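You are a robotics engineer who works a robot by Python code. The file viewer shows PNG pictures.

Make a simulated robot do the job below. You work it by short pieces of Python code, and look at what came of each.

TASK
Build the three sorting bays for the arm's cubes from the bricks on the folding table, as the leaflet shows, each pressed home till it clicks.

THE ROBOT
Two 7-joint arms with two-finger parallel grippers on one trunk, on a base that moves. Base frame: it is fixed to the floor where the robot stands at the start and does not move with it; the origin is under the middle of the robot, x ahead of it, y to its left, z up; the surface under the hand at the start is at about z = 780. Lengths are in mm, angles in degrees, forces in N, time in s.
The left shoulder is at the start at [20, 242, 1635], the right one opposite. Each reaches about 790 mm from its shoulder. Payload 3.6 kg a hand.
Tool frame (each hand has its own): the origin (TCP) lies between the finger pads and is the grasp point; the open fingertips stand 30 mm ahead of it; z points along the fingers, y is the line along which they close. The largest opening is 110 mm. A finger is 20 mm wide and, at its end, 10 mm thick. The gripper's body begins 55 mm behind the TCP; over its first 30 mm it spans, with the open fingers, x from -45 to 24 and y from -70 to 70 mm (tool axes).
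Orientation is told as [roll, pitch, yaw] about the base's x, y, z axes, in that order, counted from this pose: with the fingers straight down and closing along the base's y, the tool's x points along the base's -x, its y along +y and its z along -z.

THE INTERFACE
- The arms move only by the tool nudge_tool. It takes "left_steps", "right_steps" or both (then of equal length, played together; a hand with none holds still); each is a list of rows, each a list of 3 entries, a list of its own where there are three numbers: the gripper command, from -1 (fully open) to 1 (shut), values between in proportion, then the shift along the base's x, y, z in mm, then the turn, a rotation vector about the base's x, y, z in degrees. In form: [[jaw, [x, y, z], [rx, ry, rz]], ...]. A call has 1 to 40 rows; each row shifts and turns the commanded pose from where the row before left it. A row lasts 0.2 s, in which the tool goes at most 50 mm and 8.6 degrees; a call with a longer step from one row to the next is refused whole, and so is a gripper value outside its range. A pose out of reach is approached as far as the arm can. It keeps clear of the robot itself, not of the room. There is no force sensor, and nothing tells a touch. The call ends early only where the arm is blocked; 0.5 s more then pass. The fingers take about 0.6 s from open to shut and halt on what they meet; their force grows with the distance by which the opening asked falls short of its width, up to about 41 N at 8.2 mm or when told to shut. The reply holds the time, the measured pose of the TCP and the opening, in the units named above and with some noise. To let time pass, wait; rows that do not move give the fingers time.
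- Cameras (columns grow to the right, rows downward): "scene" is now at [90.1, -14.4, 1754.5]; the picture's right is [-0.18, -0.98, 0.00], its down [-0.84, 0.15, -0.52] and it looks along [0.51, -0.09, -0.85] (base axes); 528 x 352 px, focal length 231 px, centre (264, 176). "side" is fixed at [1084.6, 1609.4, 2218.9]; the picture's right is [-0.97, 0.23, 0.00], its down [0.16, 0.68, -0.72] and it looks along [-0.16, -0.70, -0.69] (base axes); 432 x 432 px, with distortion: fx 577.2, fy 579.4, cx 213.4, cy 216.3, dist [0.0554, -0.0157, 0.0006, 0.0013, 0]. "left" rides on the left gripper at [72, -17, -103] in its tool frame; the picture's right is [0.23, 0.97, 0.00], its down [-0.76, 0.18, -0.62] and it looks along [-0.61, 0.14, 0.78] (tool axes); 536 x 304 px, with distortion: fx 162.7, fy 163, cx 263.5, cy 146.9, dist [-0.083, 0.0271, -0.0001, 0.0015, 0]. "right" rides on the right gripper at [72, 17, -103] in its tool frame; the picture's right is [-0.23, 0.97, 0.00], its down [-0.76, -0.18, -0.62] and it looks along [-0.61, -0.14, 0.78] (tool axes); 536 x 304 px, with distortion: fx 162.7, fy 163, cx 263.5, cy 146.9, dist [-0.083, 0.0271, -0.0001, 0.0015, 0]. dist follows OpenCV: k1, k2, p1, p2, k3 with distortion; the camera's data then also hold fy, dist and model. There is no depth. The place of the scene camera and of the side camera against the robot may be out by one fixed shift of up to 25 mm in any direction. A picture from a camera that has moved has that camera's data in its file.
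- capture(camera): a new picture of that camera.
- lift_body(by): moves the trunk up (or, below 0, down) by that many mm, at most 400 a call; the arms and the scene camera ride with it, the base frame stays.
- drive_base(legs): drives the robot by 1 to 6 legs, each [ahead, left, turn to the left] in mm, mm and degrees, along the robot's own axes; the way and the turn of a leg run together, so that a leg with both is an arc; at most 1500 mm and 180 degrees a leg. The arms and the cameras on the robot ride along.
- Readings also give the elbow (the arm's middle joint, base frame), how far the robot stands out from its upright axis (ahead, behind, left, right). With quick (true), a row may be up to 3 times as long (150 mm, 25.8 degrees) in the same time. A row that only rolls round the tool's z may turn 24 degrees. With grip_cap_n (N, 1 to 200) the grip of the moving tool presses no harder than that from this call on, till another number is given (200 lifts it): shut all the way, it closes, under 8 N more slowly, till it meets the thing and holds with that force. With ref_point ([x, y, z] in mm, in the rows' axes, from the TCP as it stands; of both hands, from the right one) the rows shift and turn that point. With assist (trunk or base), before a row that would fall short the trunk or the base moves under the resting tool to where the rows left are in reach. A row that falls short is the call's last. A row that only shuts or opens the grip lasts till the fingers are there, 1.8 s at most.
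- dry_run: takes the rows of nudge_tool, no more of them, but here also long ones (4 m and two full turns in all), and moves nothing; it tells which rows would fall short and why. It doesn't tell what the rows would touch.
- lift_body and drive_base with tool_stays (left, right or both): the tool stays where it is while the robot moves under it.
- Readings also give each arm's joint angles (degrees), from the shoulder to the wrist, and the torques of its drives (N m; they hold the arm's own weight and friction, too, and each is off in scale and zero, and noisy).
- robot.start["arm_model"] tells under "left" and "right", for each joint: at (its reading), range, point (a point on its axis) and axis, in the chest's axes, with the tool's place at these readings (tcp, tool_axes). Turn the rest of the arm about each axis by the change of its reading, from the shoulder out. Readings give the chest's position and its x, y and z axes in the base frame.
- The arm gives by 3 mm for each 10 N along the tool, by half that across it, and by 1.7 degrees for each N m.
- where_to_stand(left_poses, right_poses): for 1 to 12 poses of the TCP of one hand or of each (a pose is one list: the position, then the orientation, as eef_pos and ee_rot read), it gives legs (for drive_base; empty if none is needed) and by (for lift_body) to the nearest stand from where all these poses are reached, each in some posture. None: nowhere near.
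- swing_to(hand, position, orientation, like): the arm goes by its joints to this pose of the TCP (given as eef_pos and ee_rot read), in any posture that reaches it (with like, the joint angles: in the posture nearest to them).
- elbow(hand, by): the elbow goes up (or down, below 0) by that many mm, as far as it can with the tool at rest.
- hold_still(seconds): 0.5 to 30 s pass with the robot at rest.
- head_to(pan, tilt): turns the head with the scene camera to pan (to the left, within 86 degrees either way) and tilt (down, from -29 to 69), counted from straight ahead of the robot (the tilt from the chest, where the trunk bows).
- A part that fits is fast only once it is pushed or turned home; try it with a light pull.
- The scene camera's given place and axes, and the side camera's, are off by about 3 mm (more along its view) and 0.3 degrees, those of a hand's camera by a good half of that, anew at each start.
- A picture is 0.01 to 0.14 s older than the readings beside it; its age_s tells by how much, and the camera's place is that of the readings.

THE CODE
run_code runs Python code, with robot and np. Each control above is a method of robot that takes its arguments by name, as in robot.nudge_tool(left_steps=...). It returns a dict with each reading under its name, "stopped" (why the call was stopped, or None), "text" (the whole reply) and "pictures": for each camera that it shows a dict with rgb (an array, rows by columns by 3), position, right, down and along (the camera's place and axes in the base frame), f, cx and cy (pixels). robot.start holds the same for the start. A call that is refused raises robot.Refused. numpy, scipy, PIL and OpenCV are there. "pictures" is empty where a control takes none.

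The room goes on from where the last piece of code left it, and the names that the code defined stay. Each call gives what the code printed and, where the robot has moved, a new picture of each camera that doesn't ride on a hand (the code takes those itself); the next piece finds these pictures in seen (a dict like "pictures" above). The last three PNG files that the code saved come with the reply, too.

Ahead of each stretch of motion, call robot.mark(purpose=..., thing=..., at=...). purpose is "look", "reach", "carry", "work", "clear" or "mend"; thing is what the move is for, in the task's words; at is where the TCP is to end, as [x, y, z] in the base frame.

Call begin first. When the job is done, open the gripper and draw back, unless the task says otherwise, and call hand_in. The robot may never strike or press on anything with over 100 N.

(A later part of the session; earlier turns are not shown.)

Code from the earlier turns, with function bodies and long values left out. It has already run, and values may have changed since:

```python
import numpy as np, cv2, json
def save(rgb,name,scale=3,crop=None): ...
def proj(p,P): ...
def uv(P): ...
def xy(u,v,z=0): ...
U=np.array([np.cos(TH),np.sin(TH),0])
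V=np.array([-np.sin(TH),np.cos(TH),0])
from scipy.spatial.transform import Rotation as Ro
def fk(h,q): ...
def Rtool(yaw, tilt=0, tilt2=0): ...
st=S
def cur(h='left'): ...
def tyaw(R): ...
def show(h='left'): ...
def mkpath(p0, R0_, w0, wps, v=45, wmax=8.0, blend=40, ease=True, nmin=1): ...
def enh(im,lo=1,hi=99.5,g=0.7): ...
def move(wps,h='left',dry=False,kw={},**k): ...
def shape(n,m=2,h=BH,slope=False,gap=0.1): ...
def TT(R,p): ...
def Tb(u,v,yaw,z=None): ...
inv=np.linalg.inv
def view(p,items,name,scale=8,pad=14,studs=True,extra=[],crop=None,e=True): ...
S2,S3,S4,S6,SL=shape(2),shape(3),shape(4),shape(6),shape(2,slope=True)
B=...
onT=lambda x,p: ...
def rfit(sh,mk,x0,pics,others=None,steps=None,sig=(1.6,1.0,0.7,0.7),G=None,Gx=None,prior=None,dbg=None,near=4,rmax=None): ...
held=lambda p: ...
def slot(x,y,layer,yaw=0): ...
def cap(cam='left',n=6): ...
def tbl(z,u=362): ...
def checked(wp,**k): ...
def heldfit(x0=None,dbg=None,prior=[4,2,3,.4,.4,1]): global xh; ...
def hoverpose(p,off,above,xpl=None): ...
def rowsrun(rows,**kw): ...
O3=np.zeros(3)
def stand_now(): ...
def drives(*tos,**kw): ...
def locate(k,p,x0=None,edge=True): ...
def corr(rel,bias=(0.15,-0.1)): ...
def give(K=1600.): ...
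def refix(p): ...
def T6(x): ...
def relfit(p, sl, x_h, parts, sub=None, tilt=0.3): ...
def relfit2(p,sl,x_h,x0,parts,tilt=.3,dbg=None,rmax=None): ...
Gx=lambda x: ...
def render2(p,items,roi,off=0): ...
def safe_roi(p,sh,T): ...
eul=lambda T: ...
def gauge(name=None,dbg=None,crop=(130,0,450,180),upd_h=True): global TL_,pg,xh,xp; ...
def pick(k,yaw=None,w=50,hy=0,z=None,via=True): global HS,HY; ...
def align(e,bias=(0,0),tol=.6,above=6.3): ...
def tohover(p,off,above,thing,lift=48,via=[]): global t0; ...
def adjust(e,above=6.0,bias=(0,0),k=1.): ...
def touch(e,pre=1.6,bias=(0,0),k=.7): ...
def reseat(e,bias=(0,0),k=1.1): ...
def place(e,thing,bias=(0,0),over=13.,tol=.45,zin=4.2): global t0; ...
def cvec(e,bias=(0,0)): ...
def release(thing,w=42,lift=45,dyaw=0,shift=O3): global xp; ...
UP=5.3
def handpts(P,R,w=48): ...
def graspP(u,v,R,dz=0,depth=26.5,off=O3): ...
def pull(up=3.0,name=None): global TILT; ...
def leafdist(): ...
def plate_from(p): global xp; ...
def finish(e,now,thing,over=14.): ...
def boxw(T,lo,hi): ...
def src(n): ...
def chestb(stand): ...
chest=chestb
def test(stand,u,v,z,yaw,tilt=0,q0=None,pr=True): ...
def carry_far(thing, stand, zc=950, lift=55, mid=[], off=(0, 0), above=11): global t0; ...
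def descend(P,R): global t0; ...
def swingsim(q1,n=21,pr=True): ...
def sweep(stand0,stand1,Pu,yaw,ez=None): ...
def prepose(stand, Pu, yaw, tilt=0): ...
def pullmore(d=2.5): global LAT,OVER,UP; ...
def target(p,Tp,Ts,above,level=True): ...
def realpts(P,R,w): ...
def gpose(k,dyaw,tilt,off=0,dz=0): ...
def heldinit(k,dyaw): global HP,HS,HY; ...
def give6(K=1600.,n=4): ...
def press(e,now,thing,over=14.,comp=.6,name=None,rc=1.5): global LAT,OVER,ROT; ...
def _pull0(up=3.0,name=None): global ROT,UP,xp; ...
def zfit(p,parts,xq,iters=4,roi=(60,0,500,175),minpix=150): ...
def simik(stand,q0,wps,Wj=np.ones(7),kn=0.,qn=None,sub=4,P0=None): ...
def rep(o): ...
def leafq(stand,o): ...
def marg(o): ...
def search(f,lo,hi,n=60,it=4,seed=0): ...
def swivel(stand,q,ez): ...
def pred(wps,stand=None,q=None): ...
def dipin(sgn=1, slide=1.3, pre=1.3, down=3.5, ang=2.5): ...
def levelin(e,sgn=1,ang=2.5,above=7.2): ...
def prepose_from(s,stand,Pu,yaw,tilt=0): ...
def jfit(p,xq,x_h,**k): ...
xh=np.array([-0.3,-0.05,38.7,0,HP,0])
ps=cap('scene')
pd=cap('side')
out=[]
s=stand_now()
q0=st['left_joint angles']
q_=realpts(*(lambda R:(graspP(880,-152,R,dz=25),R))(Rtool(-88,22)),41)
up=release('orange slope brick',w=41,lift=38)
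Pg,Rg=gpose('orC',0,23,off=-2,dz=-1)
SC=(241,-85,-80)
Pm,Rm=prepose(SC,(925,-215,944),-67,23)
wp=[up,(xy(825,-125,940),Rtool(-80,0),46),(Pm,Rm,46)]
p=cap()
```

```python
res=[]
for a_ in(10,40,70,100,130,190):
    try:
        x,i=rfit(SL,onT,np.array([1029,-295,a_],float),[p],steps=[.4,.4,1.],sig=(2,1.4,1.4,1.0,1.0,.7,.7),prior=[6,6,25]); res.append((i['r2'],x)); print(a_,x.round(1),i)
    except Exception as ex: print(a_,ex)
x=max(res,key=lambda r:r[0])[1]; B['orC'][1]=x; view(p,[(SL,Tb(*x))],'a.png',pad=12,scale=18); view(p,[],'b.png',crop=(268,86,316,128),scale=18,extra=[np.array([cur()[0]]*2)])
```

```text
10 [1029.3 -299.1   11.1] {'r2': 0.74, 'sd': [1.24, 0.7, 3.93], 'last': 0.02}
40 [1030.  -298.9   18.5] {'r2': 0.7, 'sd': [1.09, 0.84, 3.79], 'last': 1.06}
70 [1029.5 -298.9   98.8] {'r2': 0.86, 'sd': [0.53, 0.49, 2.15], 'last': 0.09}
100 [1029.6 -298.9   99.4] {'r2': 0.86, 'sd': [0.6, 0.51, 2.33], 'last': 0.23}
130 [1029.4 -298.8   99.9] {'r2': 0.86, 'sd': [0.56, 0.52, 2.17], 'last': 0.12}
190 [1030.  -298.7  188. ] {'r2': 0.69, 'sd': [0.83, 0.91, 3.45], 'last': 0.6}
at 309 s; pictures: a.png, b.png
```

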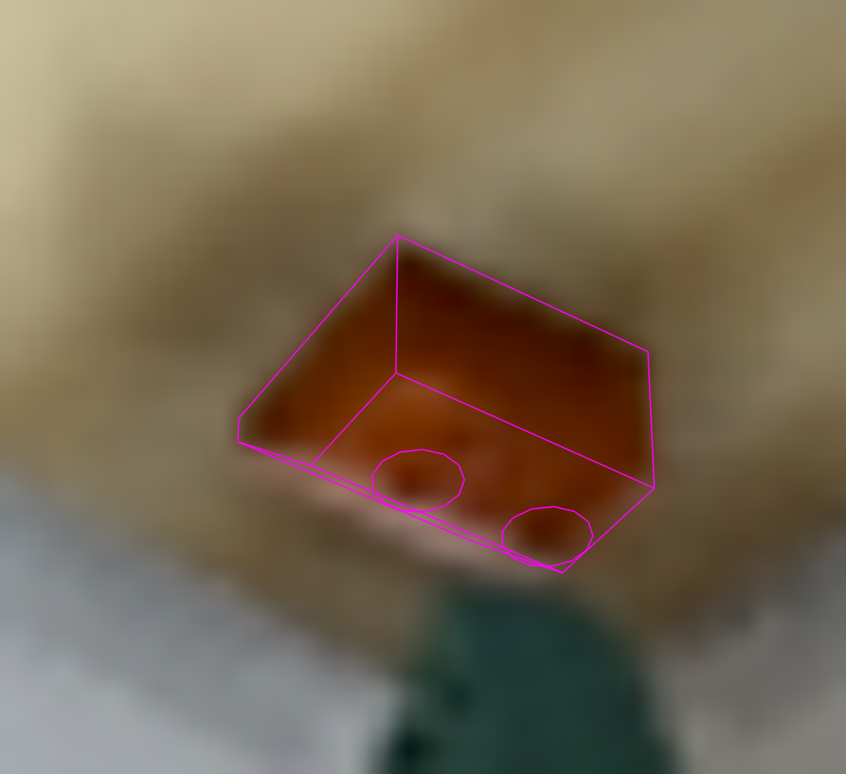

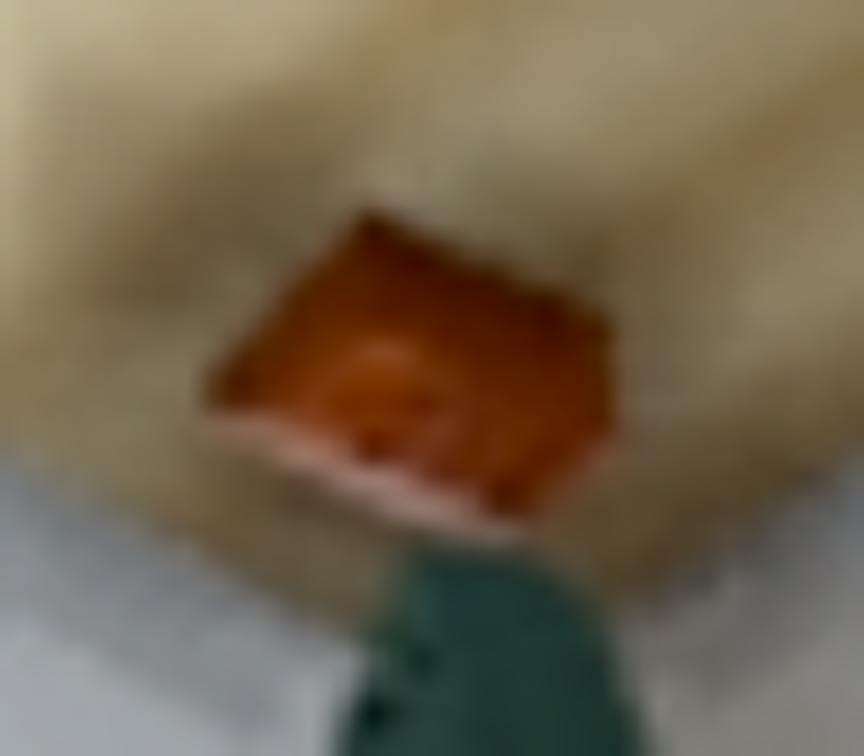

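```python
def gpose2(k,dyaw,tilt,off=0,dz=0,side=0):
    Pg,Rg=gpose(k,dyaw,tilt,off,dz); return Pg+Rg[:,1]*side,Rg
s=stand_now(); q0=st['left_joint angles']
for tl,sd in((12,-28),(16,-28),(20,-26)):
    w_=2*(-sd+16+6); Pg,Rg=gpose2('orC',-180,tl,off=2,dz=-1,side=sd); q_=realpts(Pg,Rg,w_)
    o1=simik(s,q0,[(Pg+[0,0,48],Rg,0),(Pg,Rg,0)],sub=2); pt=fk('left',o1[-1,:7])[2]
    o2=simik(s,o1[-1,:7],[(Pg-Rg[:,2]*60,Rg,0),(xy(935,-200,895),Rtool(0,tl),0),(xy(882,-155,895),Rtool(88,tl),0),(xy(880,-159,845),Rtool(92,tl),0)],sub=2)
    print(tl,sd,w_,uv(Pg),'u max',q_[:,0].max().round(),'v min',q_[:,1].min().round(),'sw',np.linalg.norm(pt[5]-pt[1]).round()); [rep(o) for o in(o1,o2)]
print(move([(Pg+[0,0,48],Rg,90),(Pg,Rg,90)],dry=True))
Pg,Rg=gpose2('orC',-180,14,off=2,dz=-1,side=-28); print(move([(Pg+[0,0,48],Rg,90),(Pg,Rg,90)],dry=True))
```

```text
12 -28 100 [1000.6 -295.8  817.9] u max 1069.0 v min -331.0 sw 593.0
end [  26.   48.   25.   31.   64.  -85.  -33.  741. -146. 1089.] qmin [ -10.   35.   25.   31.   64. -113.  -33.] qmax [ 26.  49.  56.  93.  83. -85.   7.] elb z 1029.0 1089.0
end [  19.   14.   69.   89.   33. -138.  149.  600. -153.  978.] qmin [  -1.   14.   29.   41.   33. -150.  -27.] qmax [ 24.  49.  72.  96.  73. -91. 149.] elb z 978.0 1081.0
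16 -28 100 [1000.4 -294.   817.5] u max 1068.0 v min -325.0 sw 589.0
end [  22.   47.   31.   35.   66.  -84.  -35.  736. -134. 1079.] qmin [ -10.   35.   31.   35.   66. -112.  -35.] qmax [ 22.  47.  56.  93.  82. -84.   6.] elb z 1028.0 1079.0
end [  24.   13.   71.   87.   20. -134.  143.  598. -177.  983.] qmin [  -2.   13.   34.   44.   20. -144.  -29.] qmax [ 27.  47.  73.  97.  73. -90. 143.] elb z 980.0 1072.0
20 -26 96 [1002.1 -291.9  816.9] u max 1068.0 v min -320.0 sw 588.0
end [  20.   46.   35.   37.   68.  -82.  -38.  732. -127. 1073.] qmin [ -10.   35.   35.   37.   68. -112.  -38.] qmax [ 20.  46.  57.  93.  82. -82.   5.] elb z 1027.0 1073.0
end [  28.   12.   73.   85.    9. -130.  138.  596. -197.  989.] qmin [  -2.   12.   38.   46.    9. -138.  -33.] qmax [ 30.  46.  73.  98.  74. -88. 138.] elb z 976.0 1066.0
every row is in reach
every row is in reach
at 309 s; pictures: scene, side
```

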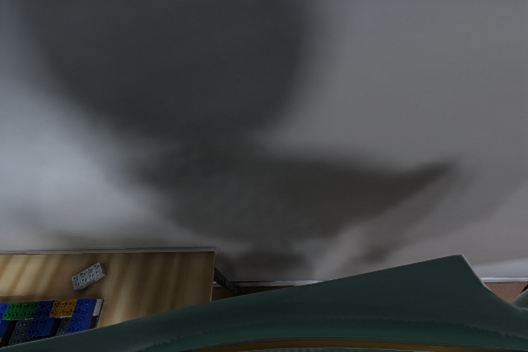

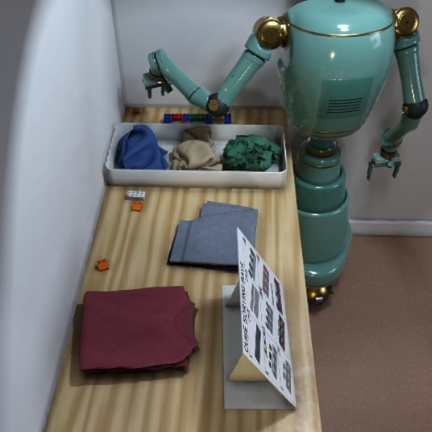

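```python
Pg,Rg=gpose2('orC',-180,14,off=2,dz=-1,side=-27); robot.mark(purpose='reach',thing='orange slope brick',at=[float(x) for x in Pg])
checked([(Pg+[0,0,68]-U*8+V*6,Rg,96),(Pg+[0,0,42],Rg,98)],v=40,blend=20); show()
p=cap(); save(p['rgb'],'b.png',2.5); locate('orC',p,edge=False); view(p,[(SL,Tb(*B['orC'][1]))],'a.png',pad=14,scale=14)
```

```text
t 310.5 stopped None left tcp [1001.7 -293.9  860.7] rot [  0.1 -14.  -81. ] w 97.3 elbow [ 737.6 -115.5 1081.2] q [17.7, 48.8, 30.6, 46.2, 70.7, -94.6, -23.5] stand [ 239.   -84.8  -80.1 -368.5]
orC [([1032.5, -299.7, 98.4], 0.79)] [0.28, 0.21, 0.89]
at 310 s; pictures: scene, side, b.png, a.png
```

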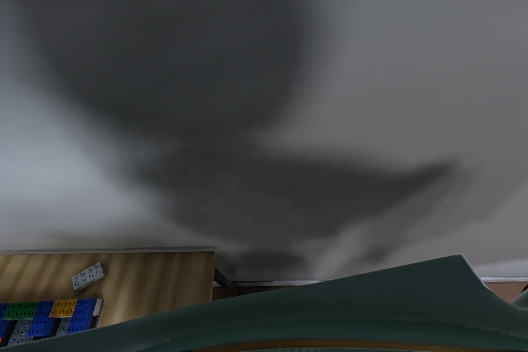

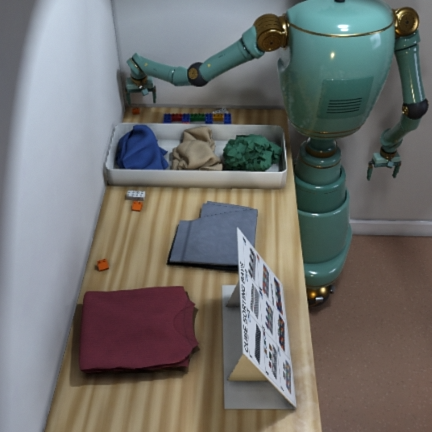

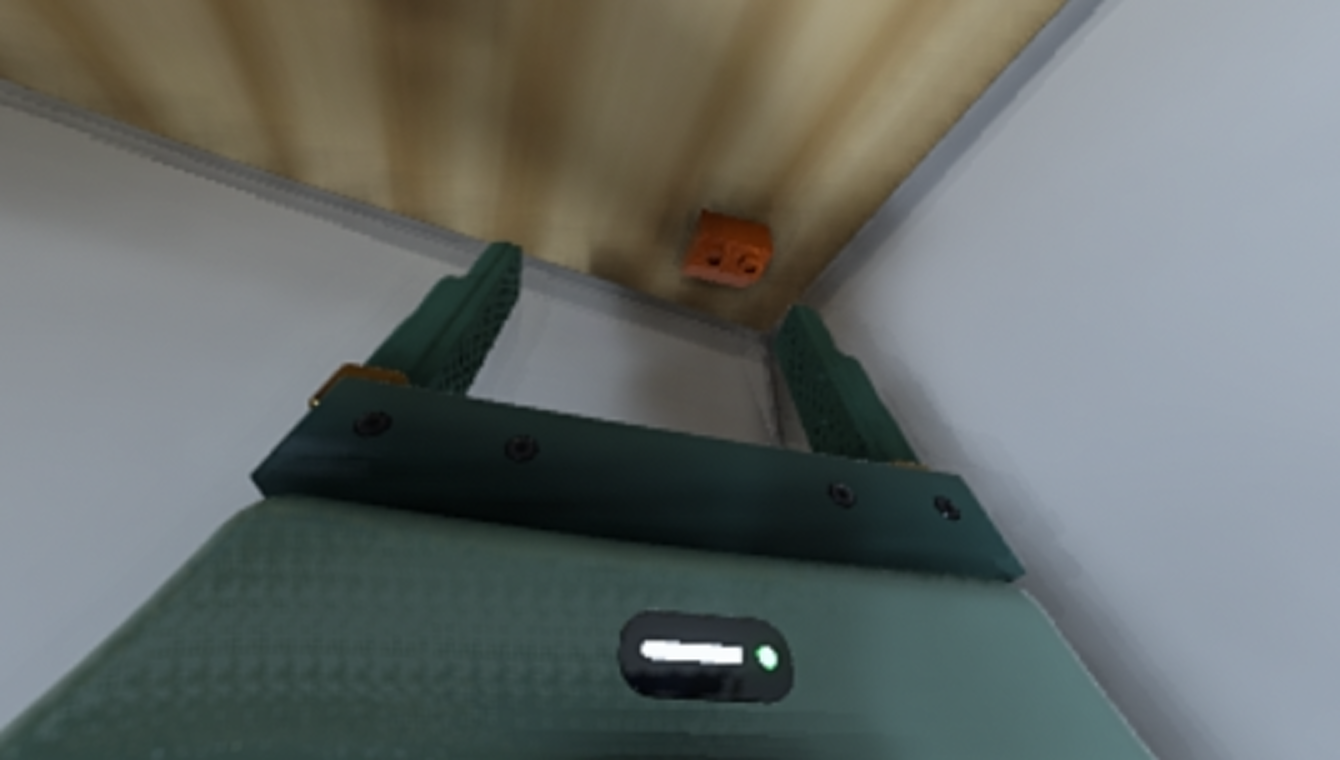

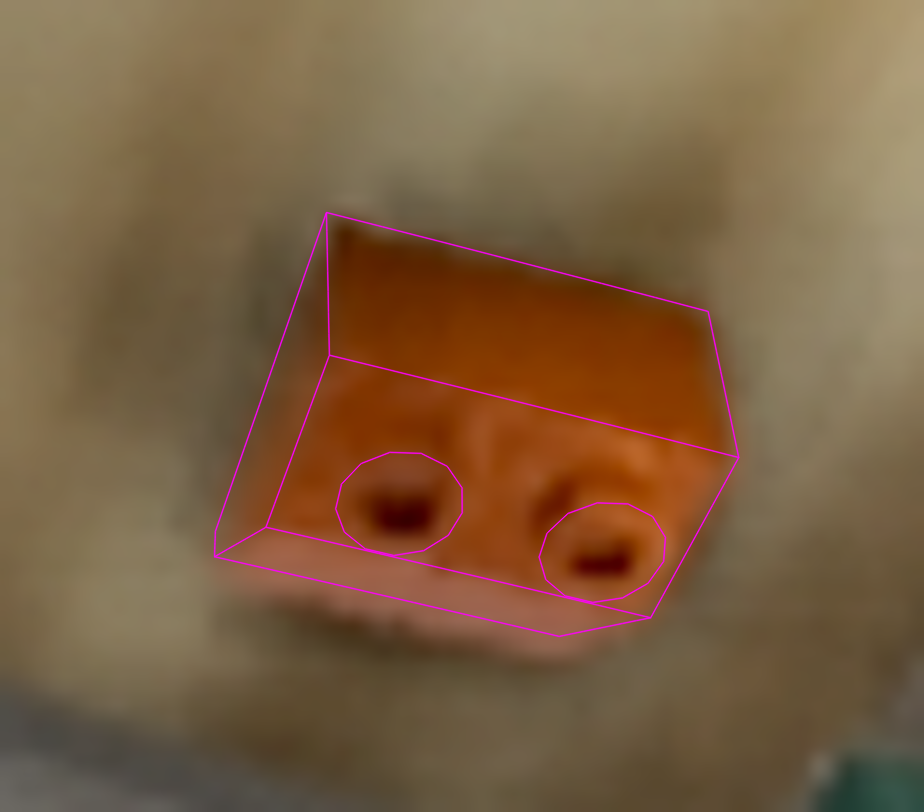

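```python
def slopeshape(lip,x0=0.):
    sh=shape(2,2,slope=True); Vx=sh['V'].copy(); Vx[[4,9],2]=lip; Vx[[3,8],0]=x0; cen=Vx.mean(0); N=[]
    for f in sh['F']:
        nn=np.cross(Vx[f[1]]-Vx[f[0]],Vx[f[2]]-Vx[f[1]]); nn/=np.linalg.norm(nn)
        if nn@(Vx[f[0]]-cen)<0: nn=-nn
        N.append(nn)
    N=np.array(N); sh.update(V=Vx,N=N,d=np.array([N[i]@Vx[f[0]] for i,f in enumerate(sh['F'])])); return sh
for lip in(3.5,4.8,5.6,6.4,7.2,8,9.6):
    x,i=rfit(slopeshape(lip),onT,B['orC'][1],[p],steps=[.3,.3,.4],sig=(1.4,1.0,.7,.7),prior=[6,6,6]); print(lip,x.round(1),i)
view(p,[(slopeshape(6.4),Tb(*B['orC'][1]))],'a.png',pad=14,scale=14)
```

```text
3.5 [1032.5 -299.7   98.3] {'r2': 0.8, 'sd': [0.28, 0.21, 0.91], 'last': 0.01}
4.8 [1032.5 -299.7   98.3] {'r2': 0.81, 'sd': [0.27, 0.2, 0.86], 'last': 0.11}
5.6 [1032.5 -299.7   98.5] {'r2': 0.81, 'sd': [0.26, 0.2, 0.81], 'last': 0.03}
6.4 [1032.4 -299.6   98.4] {'r2': 0.82, 'sd': [0.28, 0.19, 0.87], 'last': 0.01}
7.2 [1032.4 -299.5   98.3] {'r2': 0.81, 'sd': [0.27, 0.2, 0.91], 'last': 0.01}
8 [1032.4 -299.5   98.4] {'r2': 0.79, 'sd': [0.28, 0.21, 1.0], 'last': 0.03}
9.6 [1032.3 -299.5   98.1] {'r2': 0.77, 'sd': [0.3, 0.22, 1.02], 'last': 0.01}
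at 310 s; pictures: a.png
```

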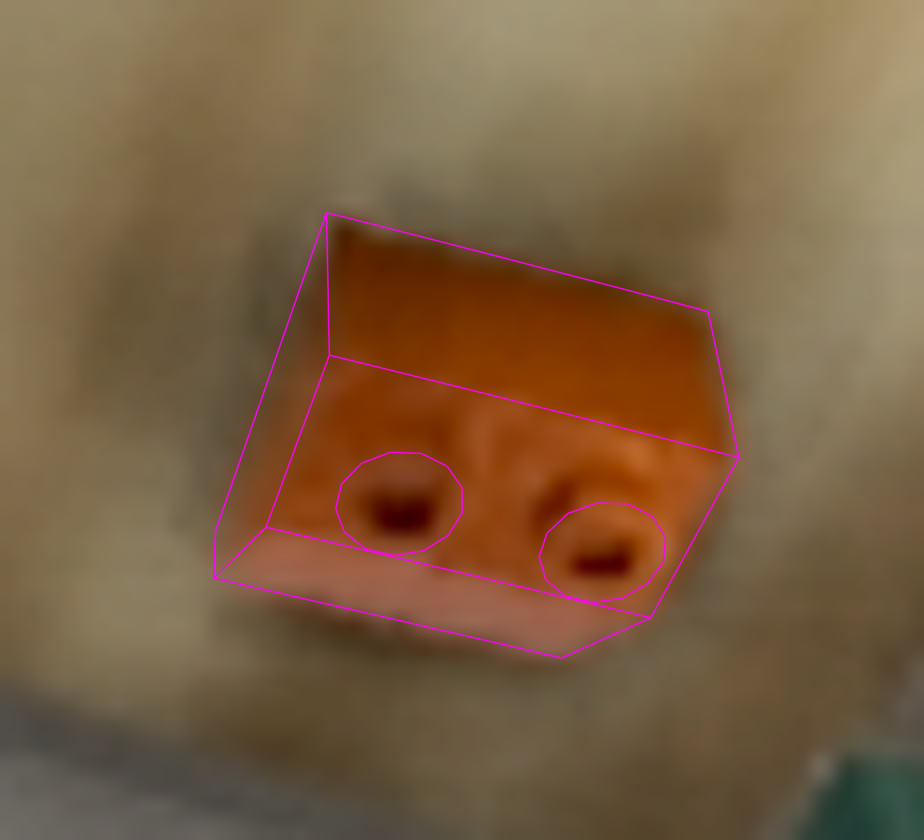

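```python
SL.update(slopeshape(6.4))
B['orC'][1]=np.array([1032.4,-299.6,98.6])
Pg,Rg=gpose2('orC',-180,14,off=2,dz=-1,side=-27.5); print(realpts(Pg,Rg,98).max(0))
checked([(Pg,Rg,98)],v=30); show()
p=cap(); locate('orC',p,edge=False); x0=heldinit('orC',-180); HP=x0[4]; ZPICK=cur()[0][2]
print('side offset',(inv(TT(cur()[1],cur()[0]))@Tb(*B['orC'][1]))[1,3])
rowsrun([(w,O3,O3) for w in(88,77,66,55,44,34)]+[(0,O3,O3)]); show()
p=heldfit(x0,prior=[4,1,1.,.15,.4,.7],dbg='b.png'); view(p,held(p),'a.png',pad=25,scale=12)
```

```text
[1070.9 -178.8 1053.4]
t 311.7 stopped None left tcp [1002.4 -294.8  817.4] rot [ -0.  -14.  -81.6] w 97.3 elbow [ 742.3 -145.6 1095.3] q [27.0, 49.0, 25.0, 28.1, 65.2, -81.7, -36.8] stand [ 239.1  -84.7  -80.1 -368.5]
orC [([1031.7, -299.5, 97.8], 0.8)] [0.25, 0.16, 0.83]
x0 [ 0.2  0.  37.5  0.  14.   0.3]
side offset 28.275885841195873
t 314.5 stopped None left tcp [1003.3 -295.2  817.4] rot [  0.  -13.9 -81.6] w 30.3 elbow [ 746.4 -147.6 1097.9] q [27.3, 49.1, 24.8, 27.8, 65.1, -81.8, -36.9] stand [ 239.   -84.8  -80.1 -368.5]
 held [0.22, -0.12, 37.5, 0.0, 13.74, 0.18] 0.86 [0.46, 0.23, 0.76, 0.15, 0.35, 0.51] w 30.3
at 315 s; pictures: scene, side, b.png, a.png
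```

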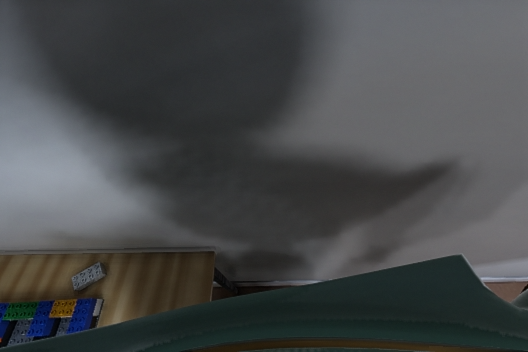

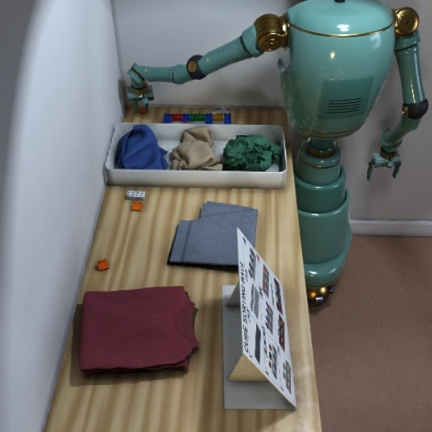

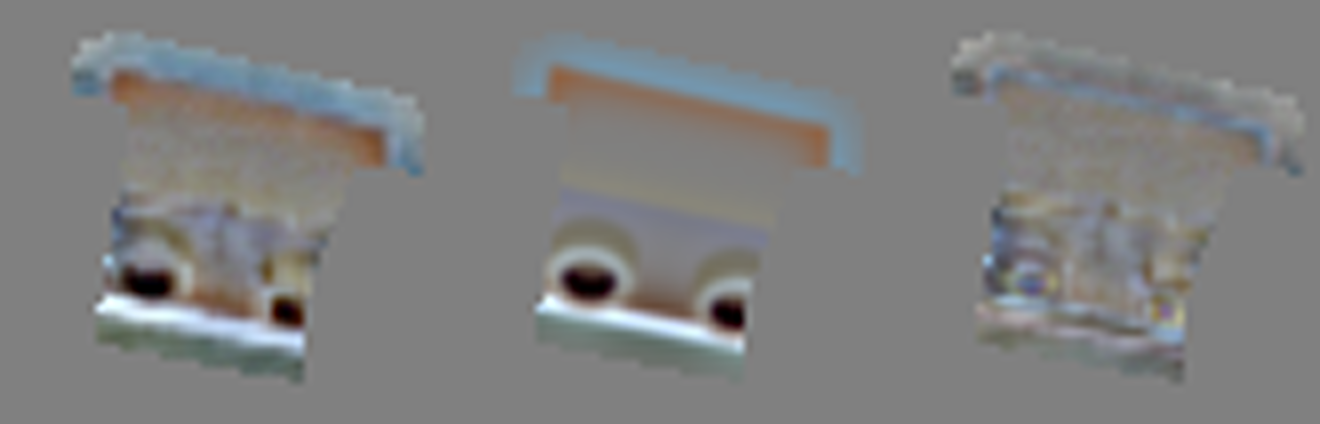

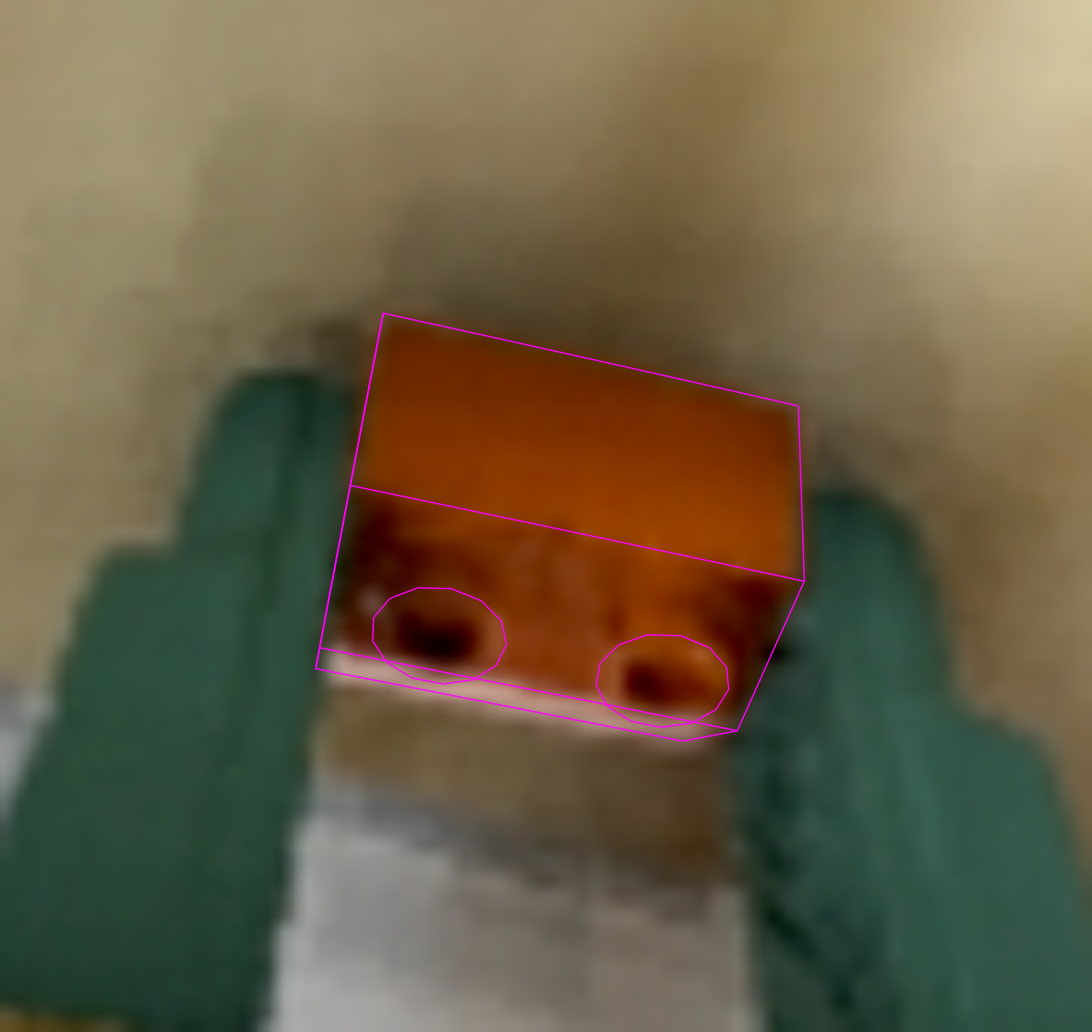

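```python
SLOT=slot(128,32,1,-90); xp=np.array([754.6,-190.3,2.15,777.6]); xh[4]=HP
P,R=hoverpose(p,(0,6),12); print(uv(P),tyaw(R)); robot.mark(purpose='carry',thing='orange slope brick',at=[float(x) for x in P-[0,0,12]])
P0,R_=cur()
wp=[(P0+[0,0,40]-U*14+V*14,R_,0),(xy(950,-215,892),Rtool(-30,HP),0),(xy(905,-165,896),Rtool(45,HP),0),(P+[0,0,36],Rtool(tyaw(R)[2]-5,HP),0),(P,R,0)]; o=pred(wp)
pp=mkpath(P0,R_,0,wp,blend=20,v=42); Q=np.vstack([realpts(a,b,32) for a,b,_ in pp]); print(len(pp),Q.min(0),Q.max(0))
checked(wp,blend=20,v=42); show(); t0=np.array(st['left_joint torques'])
e=gauge('a.png'); e=gauge(dbg='b.png'); print('height by TCP',cur()[0][2]-ZPICK-25.3)
```

```text
[ 881.3 -156.4  854.8] [ -0.  -14.   92.3]
end [  19.   15.   68.   89.   34. -142.  152.  604. -153.  980.] qmin [  -7.   15.   30.   43.   34. -150.  -28.] qmax [ 22.  48.  69.  98.  74. -90. 152.] elb z 979.0 1075.0
25 [ 808.9 -322.1  804.3] [1059.6 -114.5 1131.5]
t 319.9 stopped None left tcp [ 880.8 -157.9  852.5] rot [  0.2 -14.3  92.3] w 30.3 elbow [ 600.5 -167.5  984.8] q [22.3, 13.6, 71.0, 88.2, 25.0, -138.0, 146.0] stand [ 238.9  -84.8  -80.1 -368.7]
 OFF [0.44, 4.94, 11.13, -0.0] tilt [0.3 0.4] held [0.26, -0.02, 37.5, -0.0, 13.95, 0.25] plate [ 753.4 -190.5    2.1  776.2] 46 {'r2': 0.8, 'last': 0.05, 'sd': [0.06, 0.05, 0.11, 0.18, 0.16, 0.15]} tcp [ 880.8 -157.9  852.5] [  0.2 -14.3  92.3] F -0.0
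 OFF [0.43, 4.95, 11.12, -0.02] tilt [0.3 0.4] held [0.26, -0.02, 37.5, -0.0, 13.94, 0.26] plate [ 753.4 -190.5    2.1  776.2] 46 {'r2': 0.8, 'last': 0.04, 'sd': [0.06, 0.05, 0.11, 0.18, 0.16, 0.15]} tcp [ 880.8 -157.9  852.5] [  0.2 -14.3  92.3] F -0.0
height by TCP 9.800000000000022
at 320 s; pictures: scene, side, a.png, b.png
```

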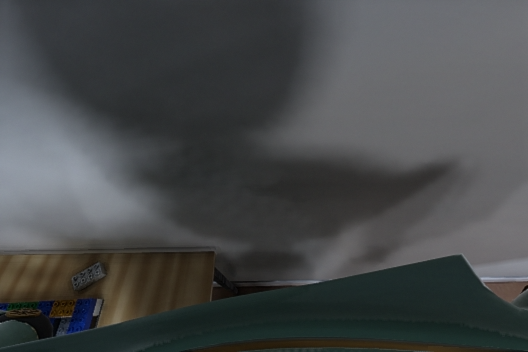

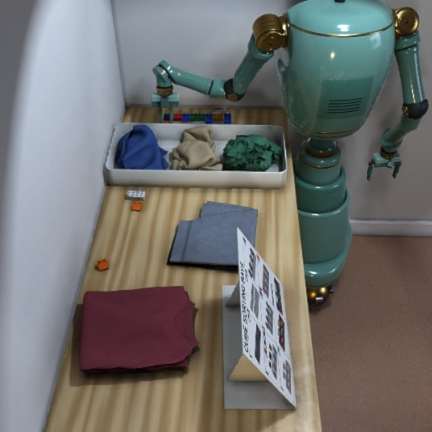

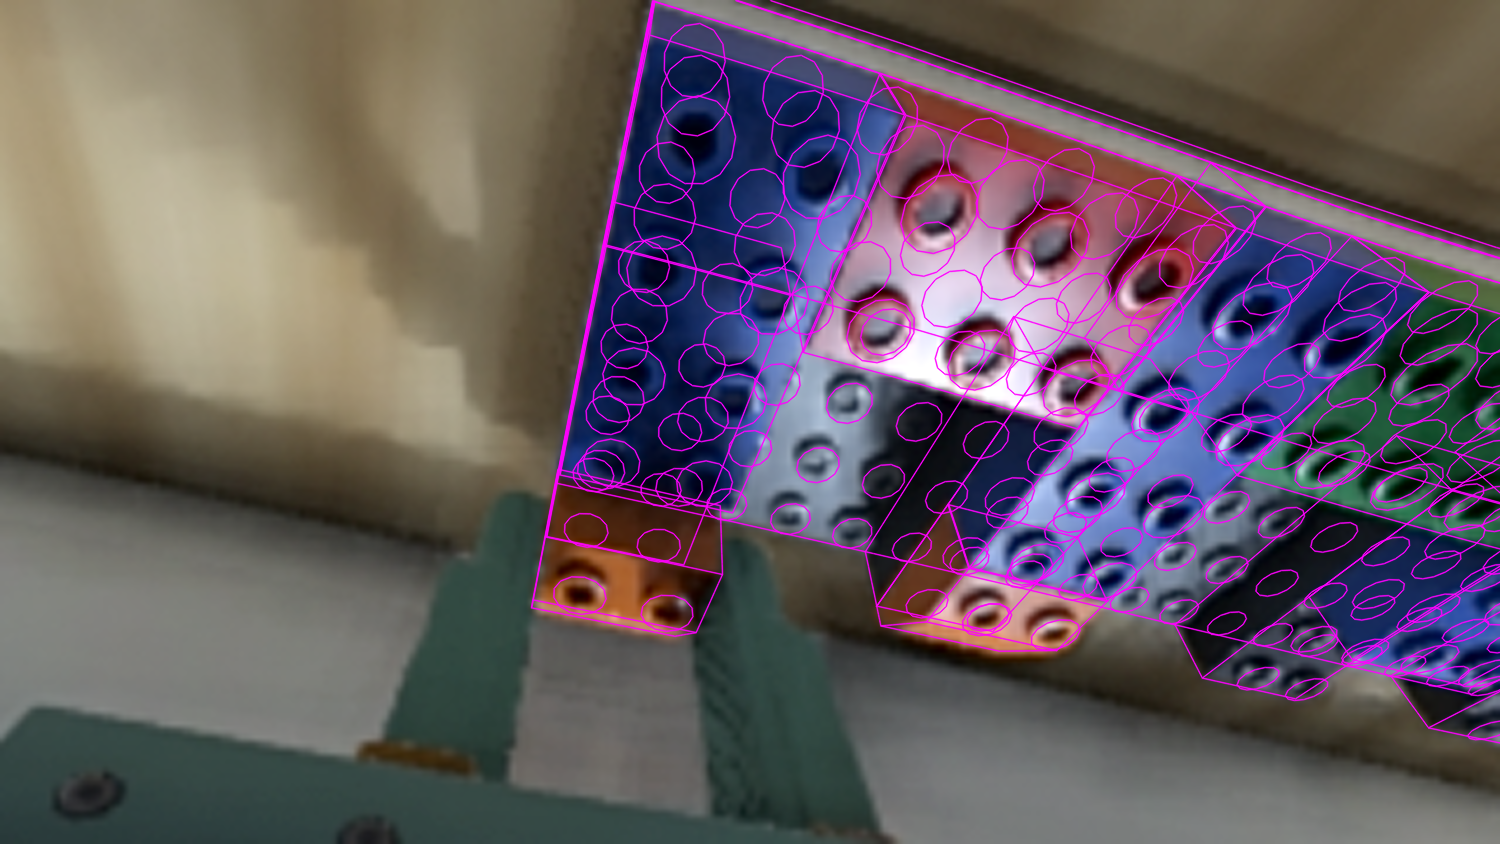

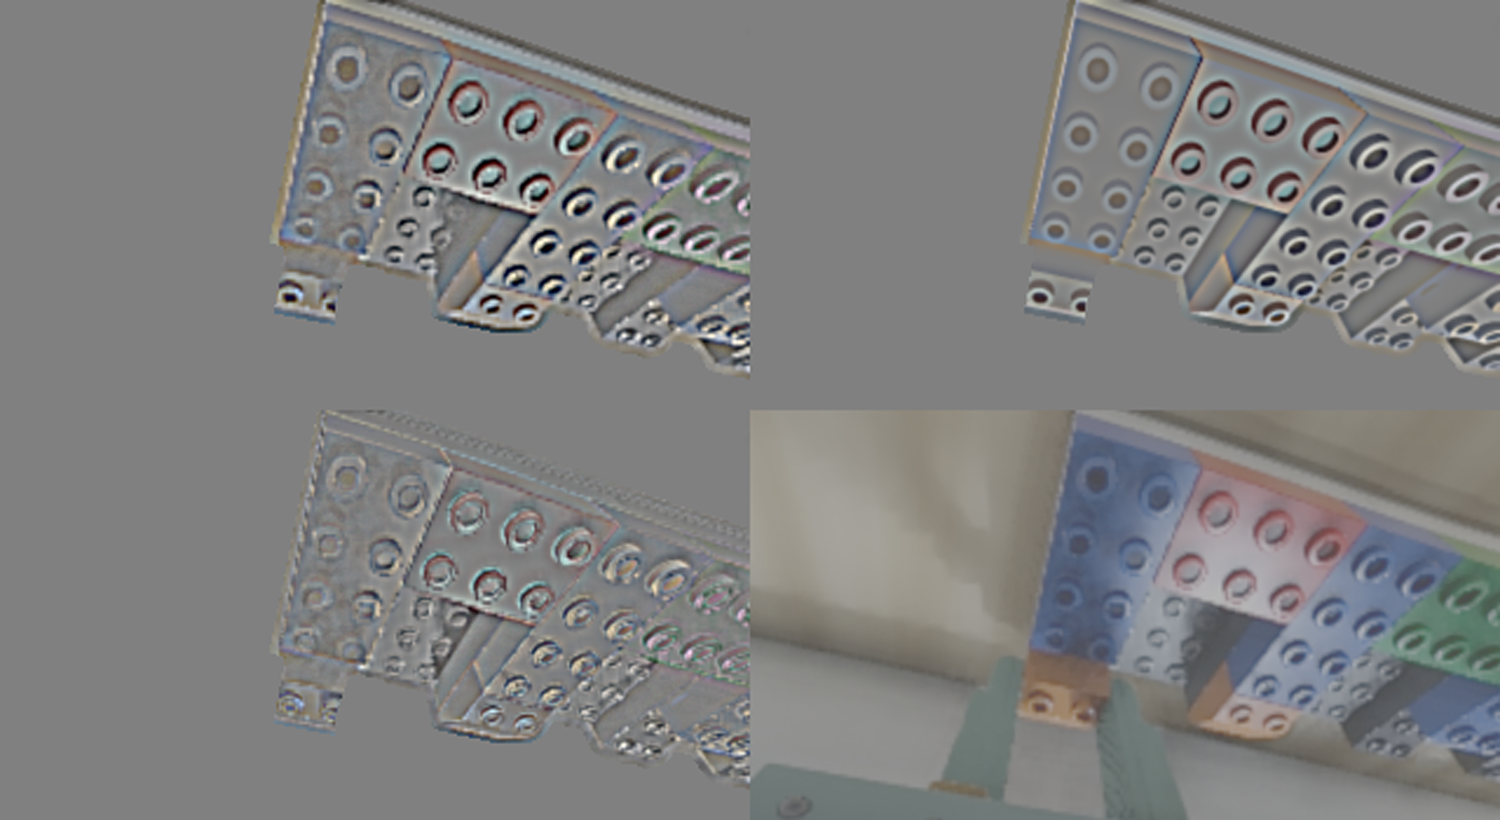

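```python
ok,e=place(e,'orange slope brick',bias=(-0.05,-0.2),over=13); print('height by TCP',cur()[0][2]-UP-ZPICK-25.3)
```

```text
OFF [-0.57, 0.1, 6.85, -0.21] tilt [0.4 0.4] held [0.27, -0.02, 37.5, -0.0, 13.92, 0.3] plate [ 753.5 -191.1    2.2  777.6] 42 {'r2': 0.81, 'last': 0.02, 'sd': [0.06, 0.05, 0.11, 0.17, 0.16, 0.15]} tcp [ 880.  -163.2  849.6] [  0.2 -14.3  92.2] F 0.1
 OFF [0.19, -0.02, 3.55, 0.31] tilt [0.3 0.4] held [0.28, -0.04, 37.5, -0.01, 13.88, 0.32] plate [ 753.4 -190.     2.1  777.7] 41 {'r2': 0.81, 'last': 0.04, 'sd': [0.06, 0.05, 0.11, 0.16, 0.15, 0.15]} tcp [ 880.8 -162.2  846.3] [  0.3 -14.3  92.7] F 1.0
 OFF [0.21, 0.13, 0.14, -0.04] tilt [0. 0.] held [0.35, -0.05, 37.5, 0.0, 13.93, 0.24] plate [ 753.9 -190.7    2.1  777. ] 40 {'r2': 0.81, 'last': 0.04, 'sd': [0.06, 0.05, 0.11, 0.18, 0.15, 0.15]} tcp [ 881.1 -162.7  842.2] [ -0.1 -14.   92.3] F 34.7
 fell 4.1 over 12.4
 OFF [0.31, 0.18, 0.3, -0.03] tilt [-0.1  0.1] held [0.27, -0.06, 37.5, -0.01, 13.91, 0.22] plate [ 753.9 -192.4    2.6  778.1] 40 {'r2': 0.81, 'last': 0.13, 'sd': [0.06, 0.05, 0.11, 0.17, 0.16, 0.15]} tcp [ 880.6 -163.4  844.3] [ -0.3 -14.1  92.9] F -3.4
 rose 2.1
HOLDS
height by TCP -0.4999999999999325
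at 324 s; pictures: scene, side, a.png
```

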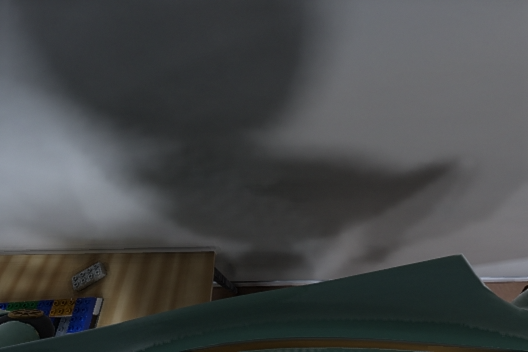

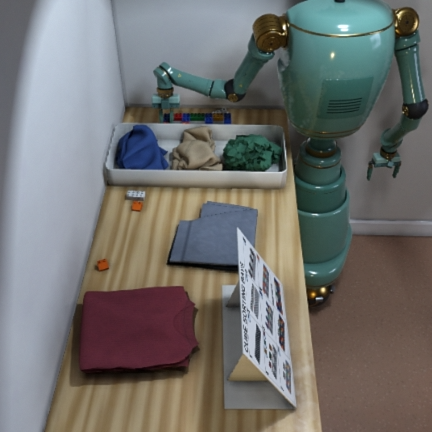

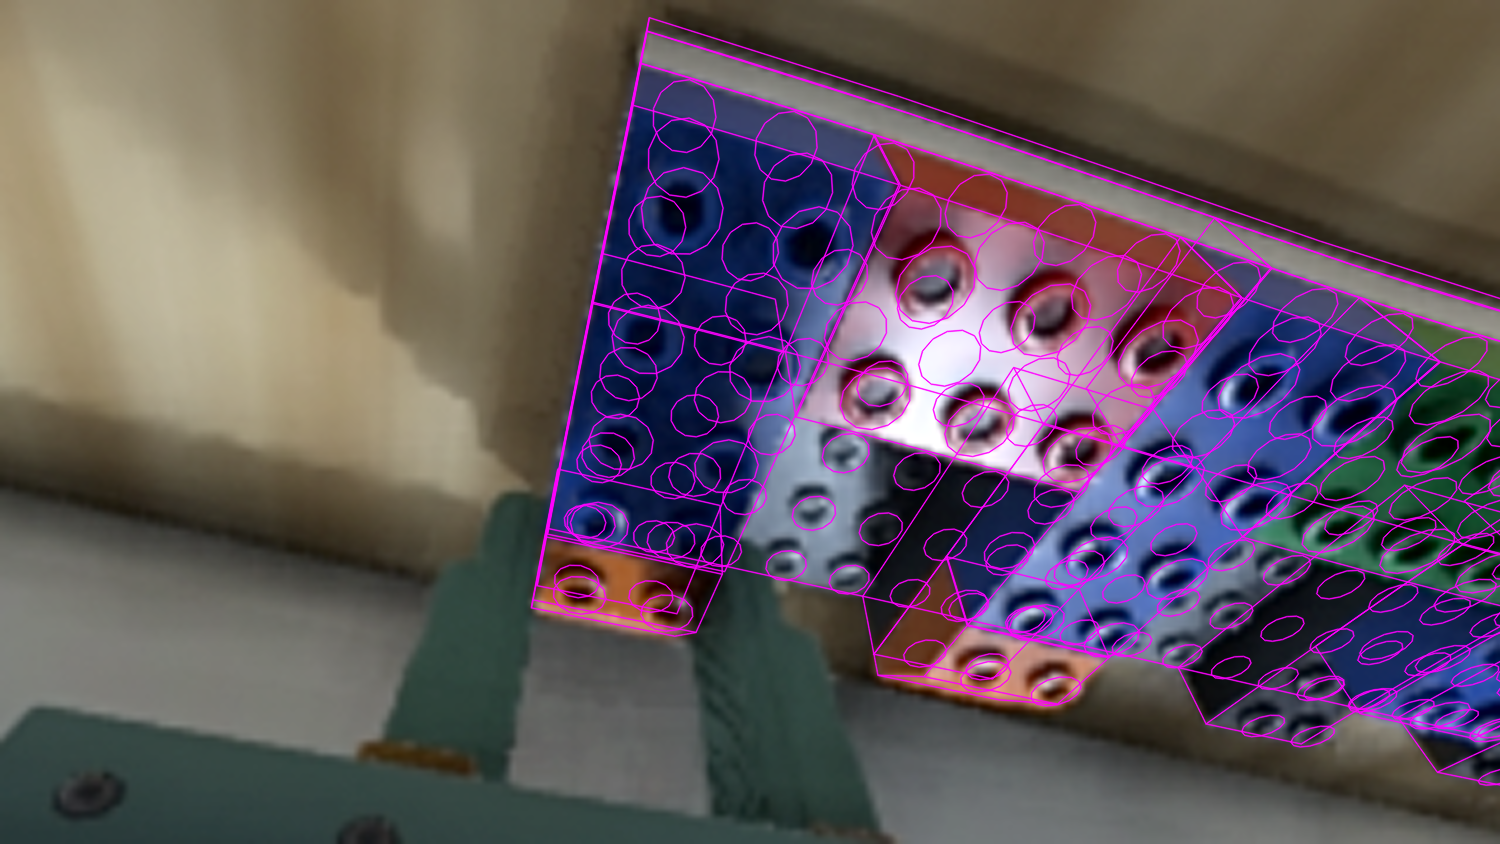

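```python
s=stand_now(); q0=st['left_joint angles']
B['orB'][1]=np.array([944,313,-98.]); B['orA'][1]=np.array([1019.3,599.5,-67.2])
for vb,ym,Pu in((130,0,(900,90,944)),(130,-30,(920,130,944)),(160,20,(900,110,944))):
    s1=np.array([240,vb,-80,s[3]]); dv=vb-s[1]
    o0=simik(s,q0,[(xy(880,-163,885),Rtool(92,14),0),(xy(Pu[0],Pu[1]-dv,Pu[2]),Rtool(ym,0),0)],sub=2)
    o1=simik(s1,o0[-1,:7],[(xy(940,255,944),Rtool(-85),0),(xy(944,313,880),Rtool(-98),0),(xy(944,313,817),Rtool(-98),0)],sub=2)
    o2=simik(s1,o1[-1,:7],[(xy(940,310,865),Rtool(-98),0),(xy(900,250,946),Rtool(-96),0),(xy(720,-110,946),Rtool(-90),0),(xy(704,-152,895),Rtool(-88),0),(xy(704,-157,843),Rtool(-88),0)],sub=2)
    print(vb,ym); [rep(o) for o in(o0,o1,o2)]
```

```text
130 0
end [  31.   21.   84.   99.   65. -182.   74.  646. -193. 1013.] qmin [  22.   13.   72.   90.   24. -182.   74.] qmax [  31.   21.   84.  100.   65. -140.  145.] elb z 985.0 1013.0
end [  11.   40.  122.   55.  121. -253.   12.  705.  154. 1041.] qmin [  11.   22.   85.   55.   67. -253.   -0.] qmax [  31.   40.  122.   99.  121. -184.   71.] elb z 1013.0 1041.0
end [  16.   -1.   33.  103.   49. -143.   13.  510.   46.  961.] qmin [  11.  -14.   33.   61.   49. -246.  -33.] qmax [  42.   39.  120.  124.  119. -143.   14.] elb z 961.0 1039.0
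130 -30
end [  27.   27.   88.   94.   76. -189.   50.  667. -161. 1016.] qmin [  14.   13.   72.   90.   24. -189.   50.] qmax [  27.   27.   88.   99.   77. -140.  145.] elb z 983.0 1016.0
end [  10.   40.  121.   55.  123. -252.   12.  703.  157. 1040.] qmin [  10.   27.   89.   55.   78. -252.    0.] qmax [  26.   40.  121.   94.  123. -191.   46.] elb z 1017.0 1040.0
end [  17.   -3.   35.  103.   46. -142.   10.  501.   37.  962.] qmin [  10.  -14.   35.   61.   46. -245.  -35.] qmax [  42.   39.  119.  124.  120. -142.   11.] elb z 962.0 1037.0
160 20
end [  32.   21.   83.   99.   58. -176.   89.  645. -197. 1013.] qmin [  25.   13.   72.   90.   24. -176.   89.] qmax [  32.   21.   83.  100.   58. -140.  145.] elb z 985.0 1013.0
end [  14.   37.  117.   60.  121. -250.   13.  696.  165. 1032.] qmin [  14.   21.   83.   60.   60. -250.    1.] qmax [  31.   37.  117.   99.  121. -177.   86.] elb z 1013.0 1034.0
end [  19.    0.   30.   97.   47. -140.   14.  520.   56.  967.] qmin [  14.  -13.   30.   65.   47. -243.  -31.] qmax [  41.   36.  115.  121.  118. -140.   16.] elb z 967.0 1030.0
at 324 s; pictures: none, as the robot has not moved
```

```python
ql=simik(s,q0,[(xy(880,-163,885),Rtool(92,14),0)])[-1]; print(ql.round())
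def swivel2(stand,q,ez,sg):
    c,Rc=chest(stand); q=np.radians(np.array(q,float)); P0_,R0__,_,_=fk('left',np.degrees(q)); tr=[]
    for i in range(600):
        p_,R_,pts,axs=fk('left',np.degrees(q)); J=np.vstack([np.cross(axs,p_-pts).T/1000,axs.T]); E=uv(Rc@pts[3]+c); tr.append(np.r_[np.degrees(q),E])
        er=np.r_[(P0_-p_)/1000,Ro.from_matrix(R0__@R_.T).as_rotvec()]; n=np.linalg.svd(J)[2][-1]
        gv=sum(uv(Rc@np.cross(axs[j],pts[3]-pts[j]))[1:]@[1,1]*n[j] for j in range(3))
        if E[2]>ez and i>3: break
        q=q+np.linalg.pinv(J)@er+n*np.sign(gv)*sg*.02
    return np.array(tr)
tr=swivel2(s,ql[:7],1080,1); print(tr[::8].round())
for ez in(1020,1045,1070):
    qs=tr[np.argmax(tr[:,9]>ez)]; 
    vb,ym,Pu=130,0,(900,90,944); s1=np.array([240,vb,-80,s[3]]); dv=vb-s[1]
    o0=simik(s,qs[:7],[(xy(Pu[0],Pu[1]-dv,Pu[2]),Rtool(ym,0),0)],sub=2)
    o1=simik(s1,o0[-1,:7],[(xy(940,255,944),Rtool(-85),0),(xy(944,313,880),Rtool(-98),0),(xy(944,313,817),Rtool(-98),0)],sub=2)
    o2=simik(s1,o1[-1,:7],[(xy(940,310,865),Rtool(-98),0),(xy(900,250,946),Rtool(-96),0),(xy(720,-110,946),Rtool(-90),0),(xy(704,-152,895),Rtool(-88),0),(xy(704,-157,843),Rtool(-88),0)],sub=2)
    print(ez,qs.round()); [rep(o) for o in(o0,o1,o2)]
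```

```text
[  28.   13.   73.   93.   24. -144.  145.  603. -196.  991.]
[[  28.   13.   73.   93.   24. -144.  145.  603. -196.  991.]
 [  25.   14.   71.   93.   30. -148.  150.  605. -184.  988.]
 [  23.   15.   69.   93.   36. -151.  155.  607. -172.  985.]
 [  20.   16.   67.   93.   42. -154.  160.  610. -160.  983.]
 [  18.   17.   65.   93.   48. -157.  166.  612. -148.  982.]
 [  16.   18.   63.   93.   54. -159.  171.  616. -136.  982.]
 [  13.   19.   61.   93.   60. -162.  176.  619. -123.  982.]
 [  11.   20.   59.   93.   66. -164.  182.  624. -110.  983.]
 [   8.   22.   57.   93.   73. -165.  187.  629.  -96.  985.]
 [   4.   24.   54.   93.   79. -165.  192.  636.  -78.  989.]
 [  -0.   27.   51.   93.   84. -163.  195.  646.  -57.  997.]
 [  -5.   31.   48.   93.   87. -158.  197.  658.  -36. 1008.]
 [  -9.   34.   45.   93.   89. -152.  197.  670.  -18. 1022.]
 [ -14.   38.   42.   93.   91. -145.  197.  682.   -2. 1038.]
 [ -18.   42.   40.   93.   92. -139.  197.  694.   11. 1055.]
 [ -23.   46.   38.   93.   93. -132.  197.  706.   21. 1074.]]
1020 [  -9.   34.   45.   93.   89. -152.  197.  668.  -20. 1020.]
end [ -15.   34.   64.   99.  103. -155.  100.  666.   13. 1032.] qmin [ -15.   32.   46.   94.   88. -155.  100.] qmax [  -9.   34.   64.  100.  103. -149.  193.] elb z 1020.0 1032.0
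end [   5.   38.  116.   55.  129. -250.   15.  694.  171. 1034.] qmin [ -15.   30.   66.   55.  102. -250.    7.] qmax [   5.   38.  116.   99.  129. -156.   95.] elb z 1015.0 1034.0
end [   6.   22.   12.  103.   73. -135.   36.  613.  112.  978.] qmin [ -24.   22.   11.   61.   73. -243.   -4.] qmax [   6.   42.  114.  124.  127. -135.   61.] elb z 978.0 1039.0
1045 [ -16.   40.   41.   93.   91. -142.  197.  688.    5. 1046.]
end [ -21.   36.   62.   99.  102. -145.   97.  673.   33. 1048.] qmin [ -21.   36.   42.   94.   90. -145.   97.] qmax [ -16.   40.   62.  100.  102. -141.  193.] elb z 1043.0 1048.0
end [ -20.   33.   88.   55.   61. -106.  -73.  663.  256. 1044.] qmin [ -21.   32.   64.   55.   61. -158.  -73.] qmax [ -13.   36.   93.   99.  102. -106.   92.] elb z 1030.0 1046.0
end [   5.   28.    7.  103.   76. -130.   39.  638.  122.  990.] qmin [ -27.   24.    7.   61.   63. -164.  -69.] qmax [   5.   46.   93.  124.  111. -113.   58.] elb z 990.0 1052.0
1070 [ -22.   45.   38.   93.   93. -133.  197.  705.   20. 1071.]
end [ -27.   39.   61.   99.  102. -137.   95.  680.   51. 1066.] qmin [ -27.   39.   39.   94.   92. -137.   95.] qmax [ -23.   45.   61.  100.  102. -133.  193.] elb z 1064.0 1071.0
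end [ -22.   34.   85.   55.   63. -105.  -72.  662.  262. 1047.] qmin [ -27.   33.   62.   55.   63. -147.  -72.] qmax [ -21.   38.   90.   99.  102. -105.   90.] elb z 1045.0 1064.0
end [   4.   32.    4.  103.   77. -127.   40.  654.  126.  999.] qmin [ -30.   25.    4.   61.   66. -155.  -68.] qmax [   4.   48.   90.  124.  109. -112.   57.] elb z 999.0 1062.0
at 324 s; pictures: none, as the robot has not moved
```

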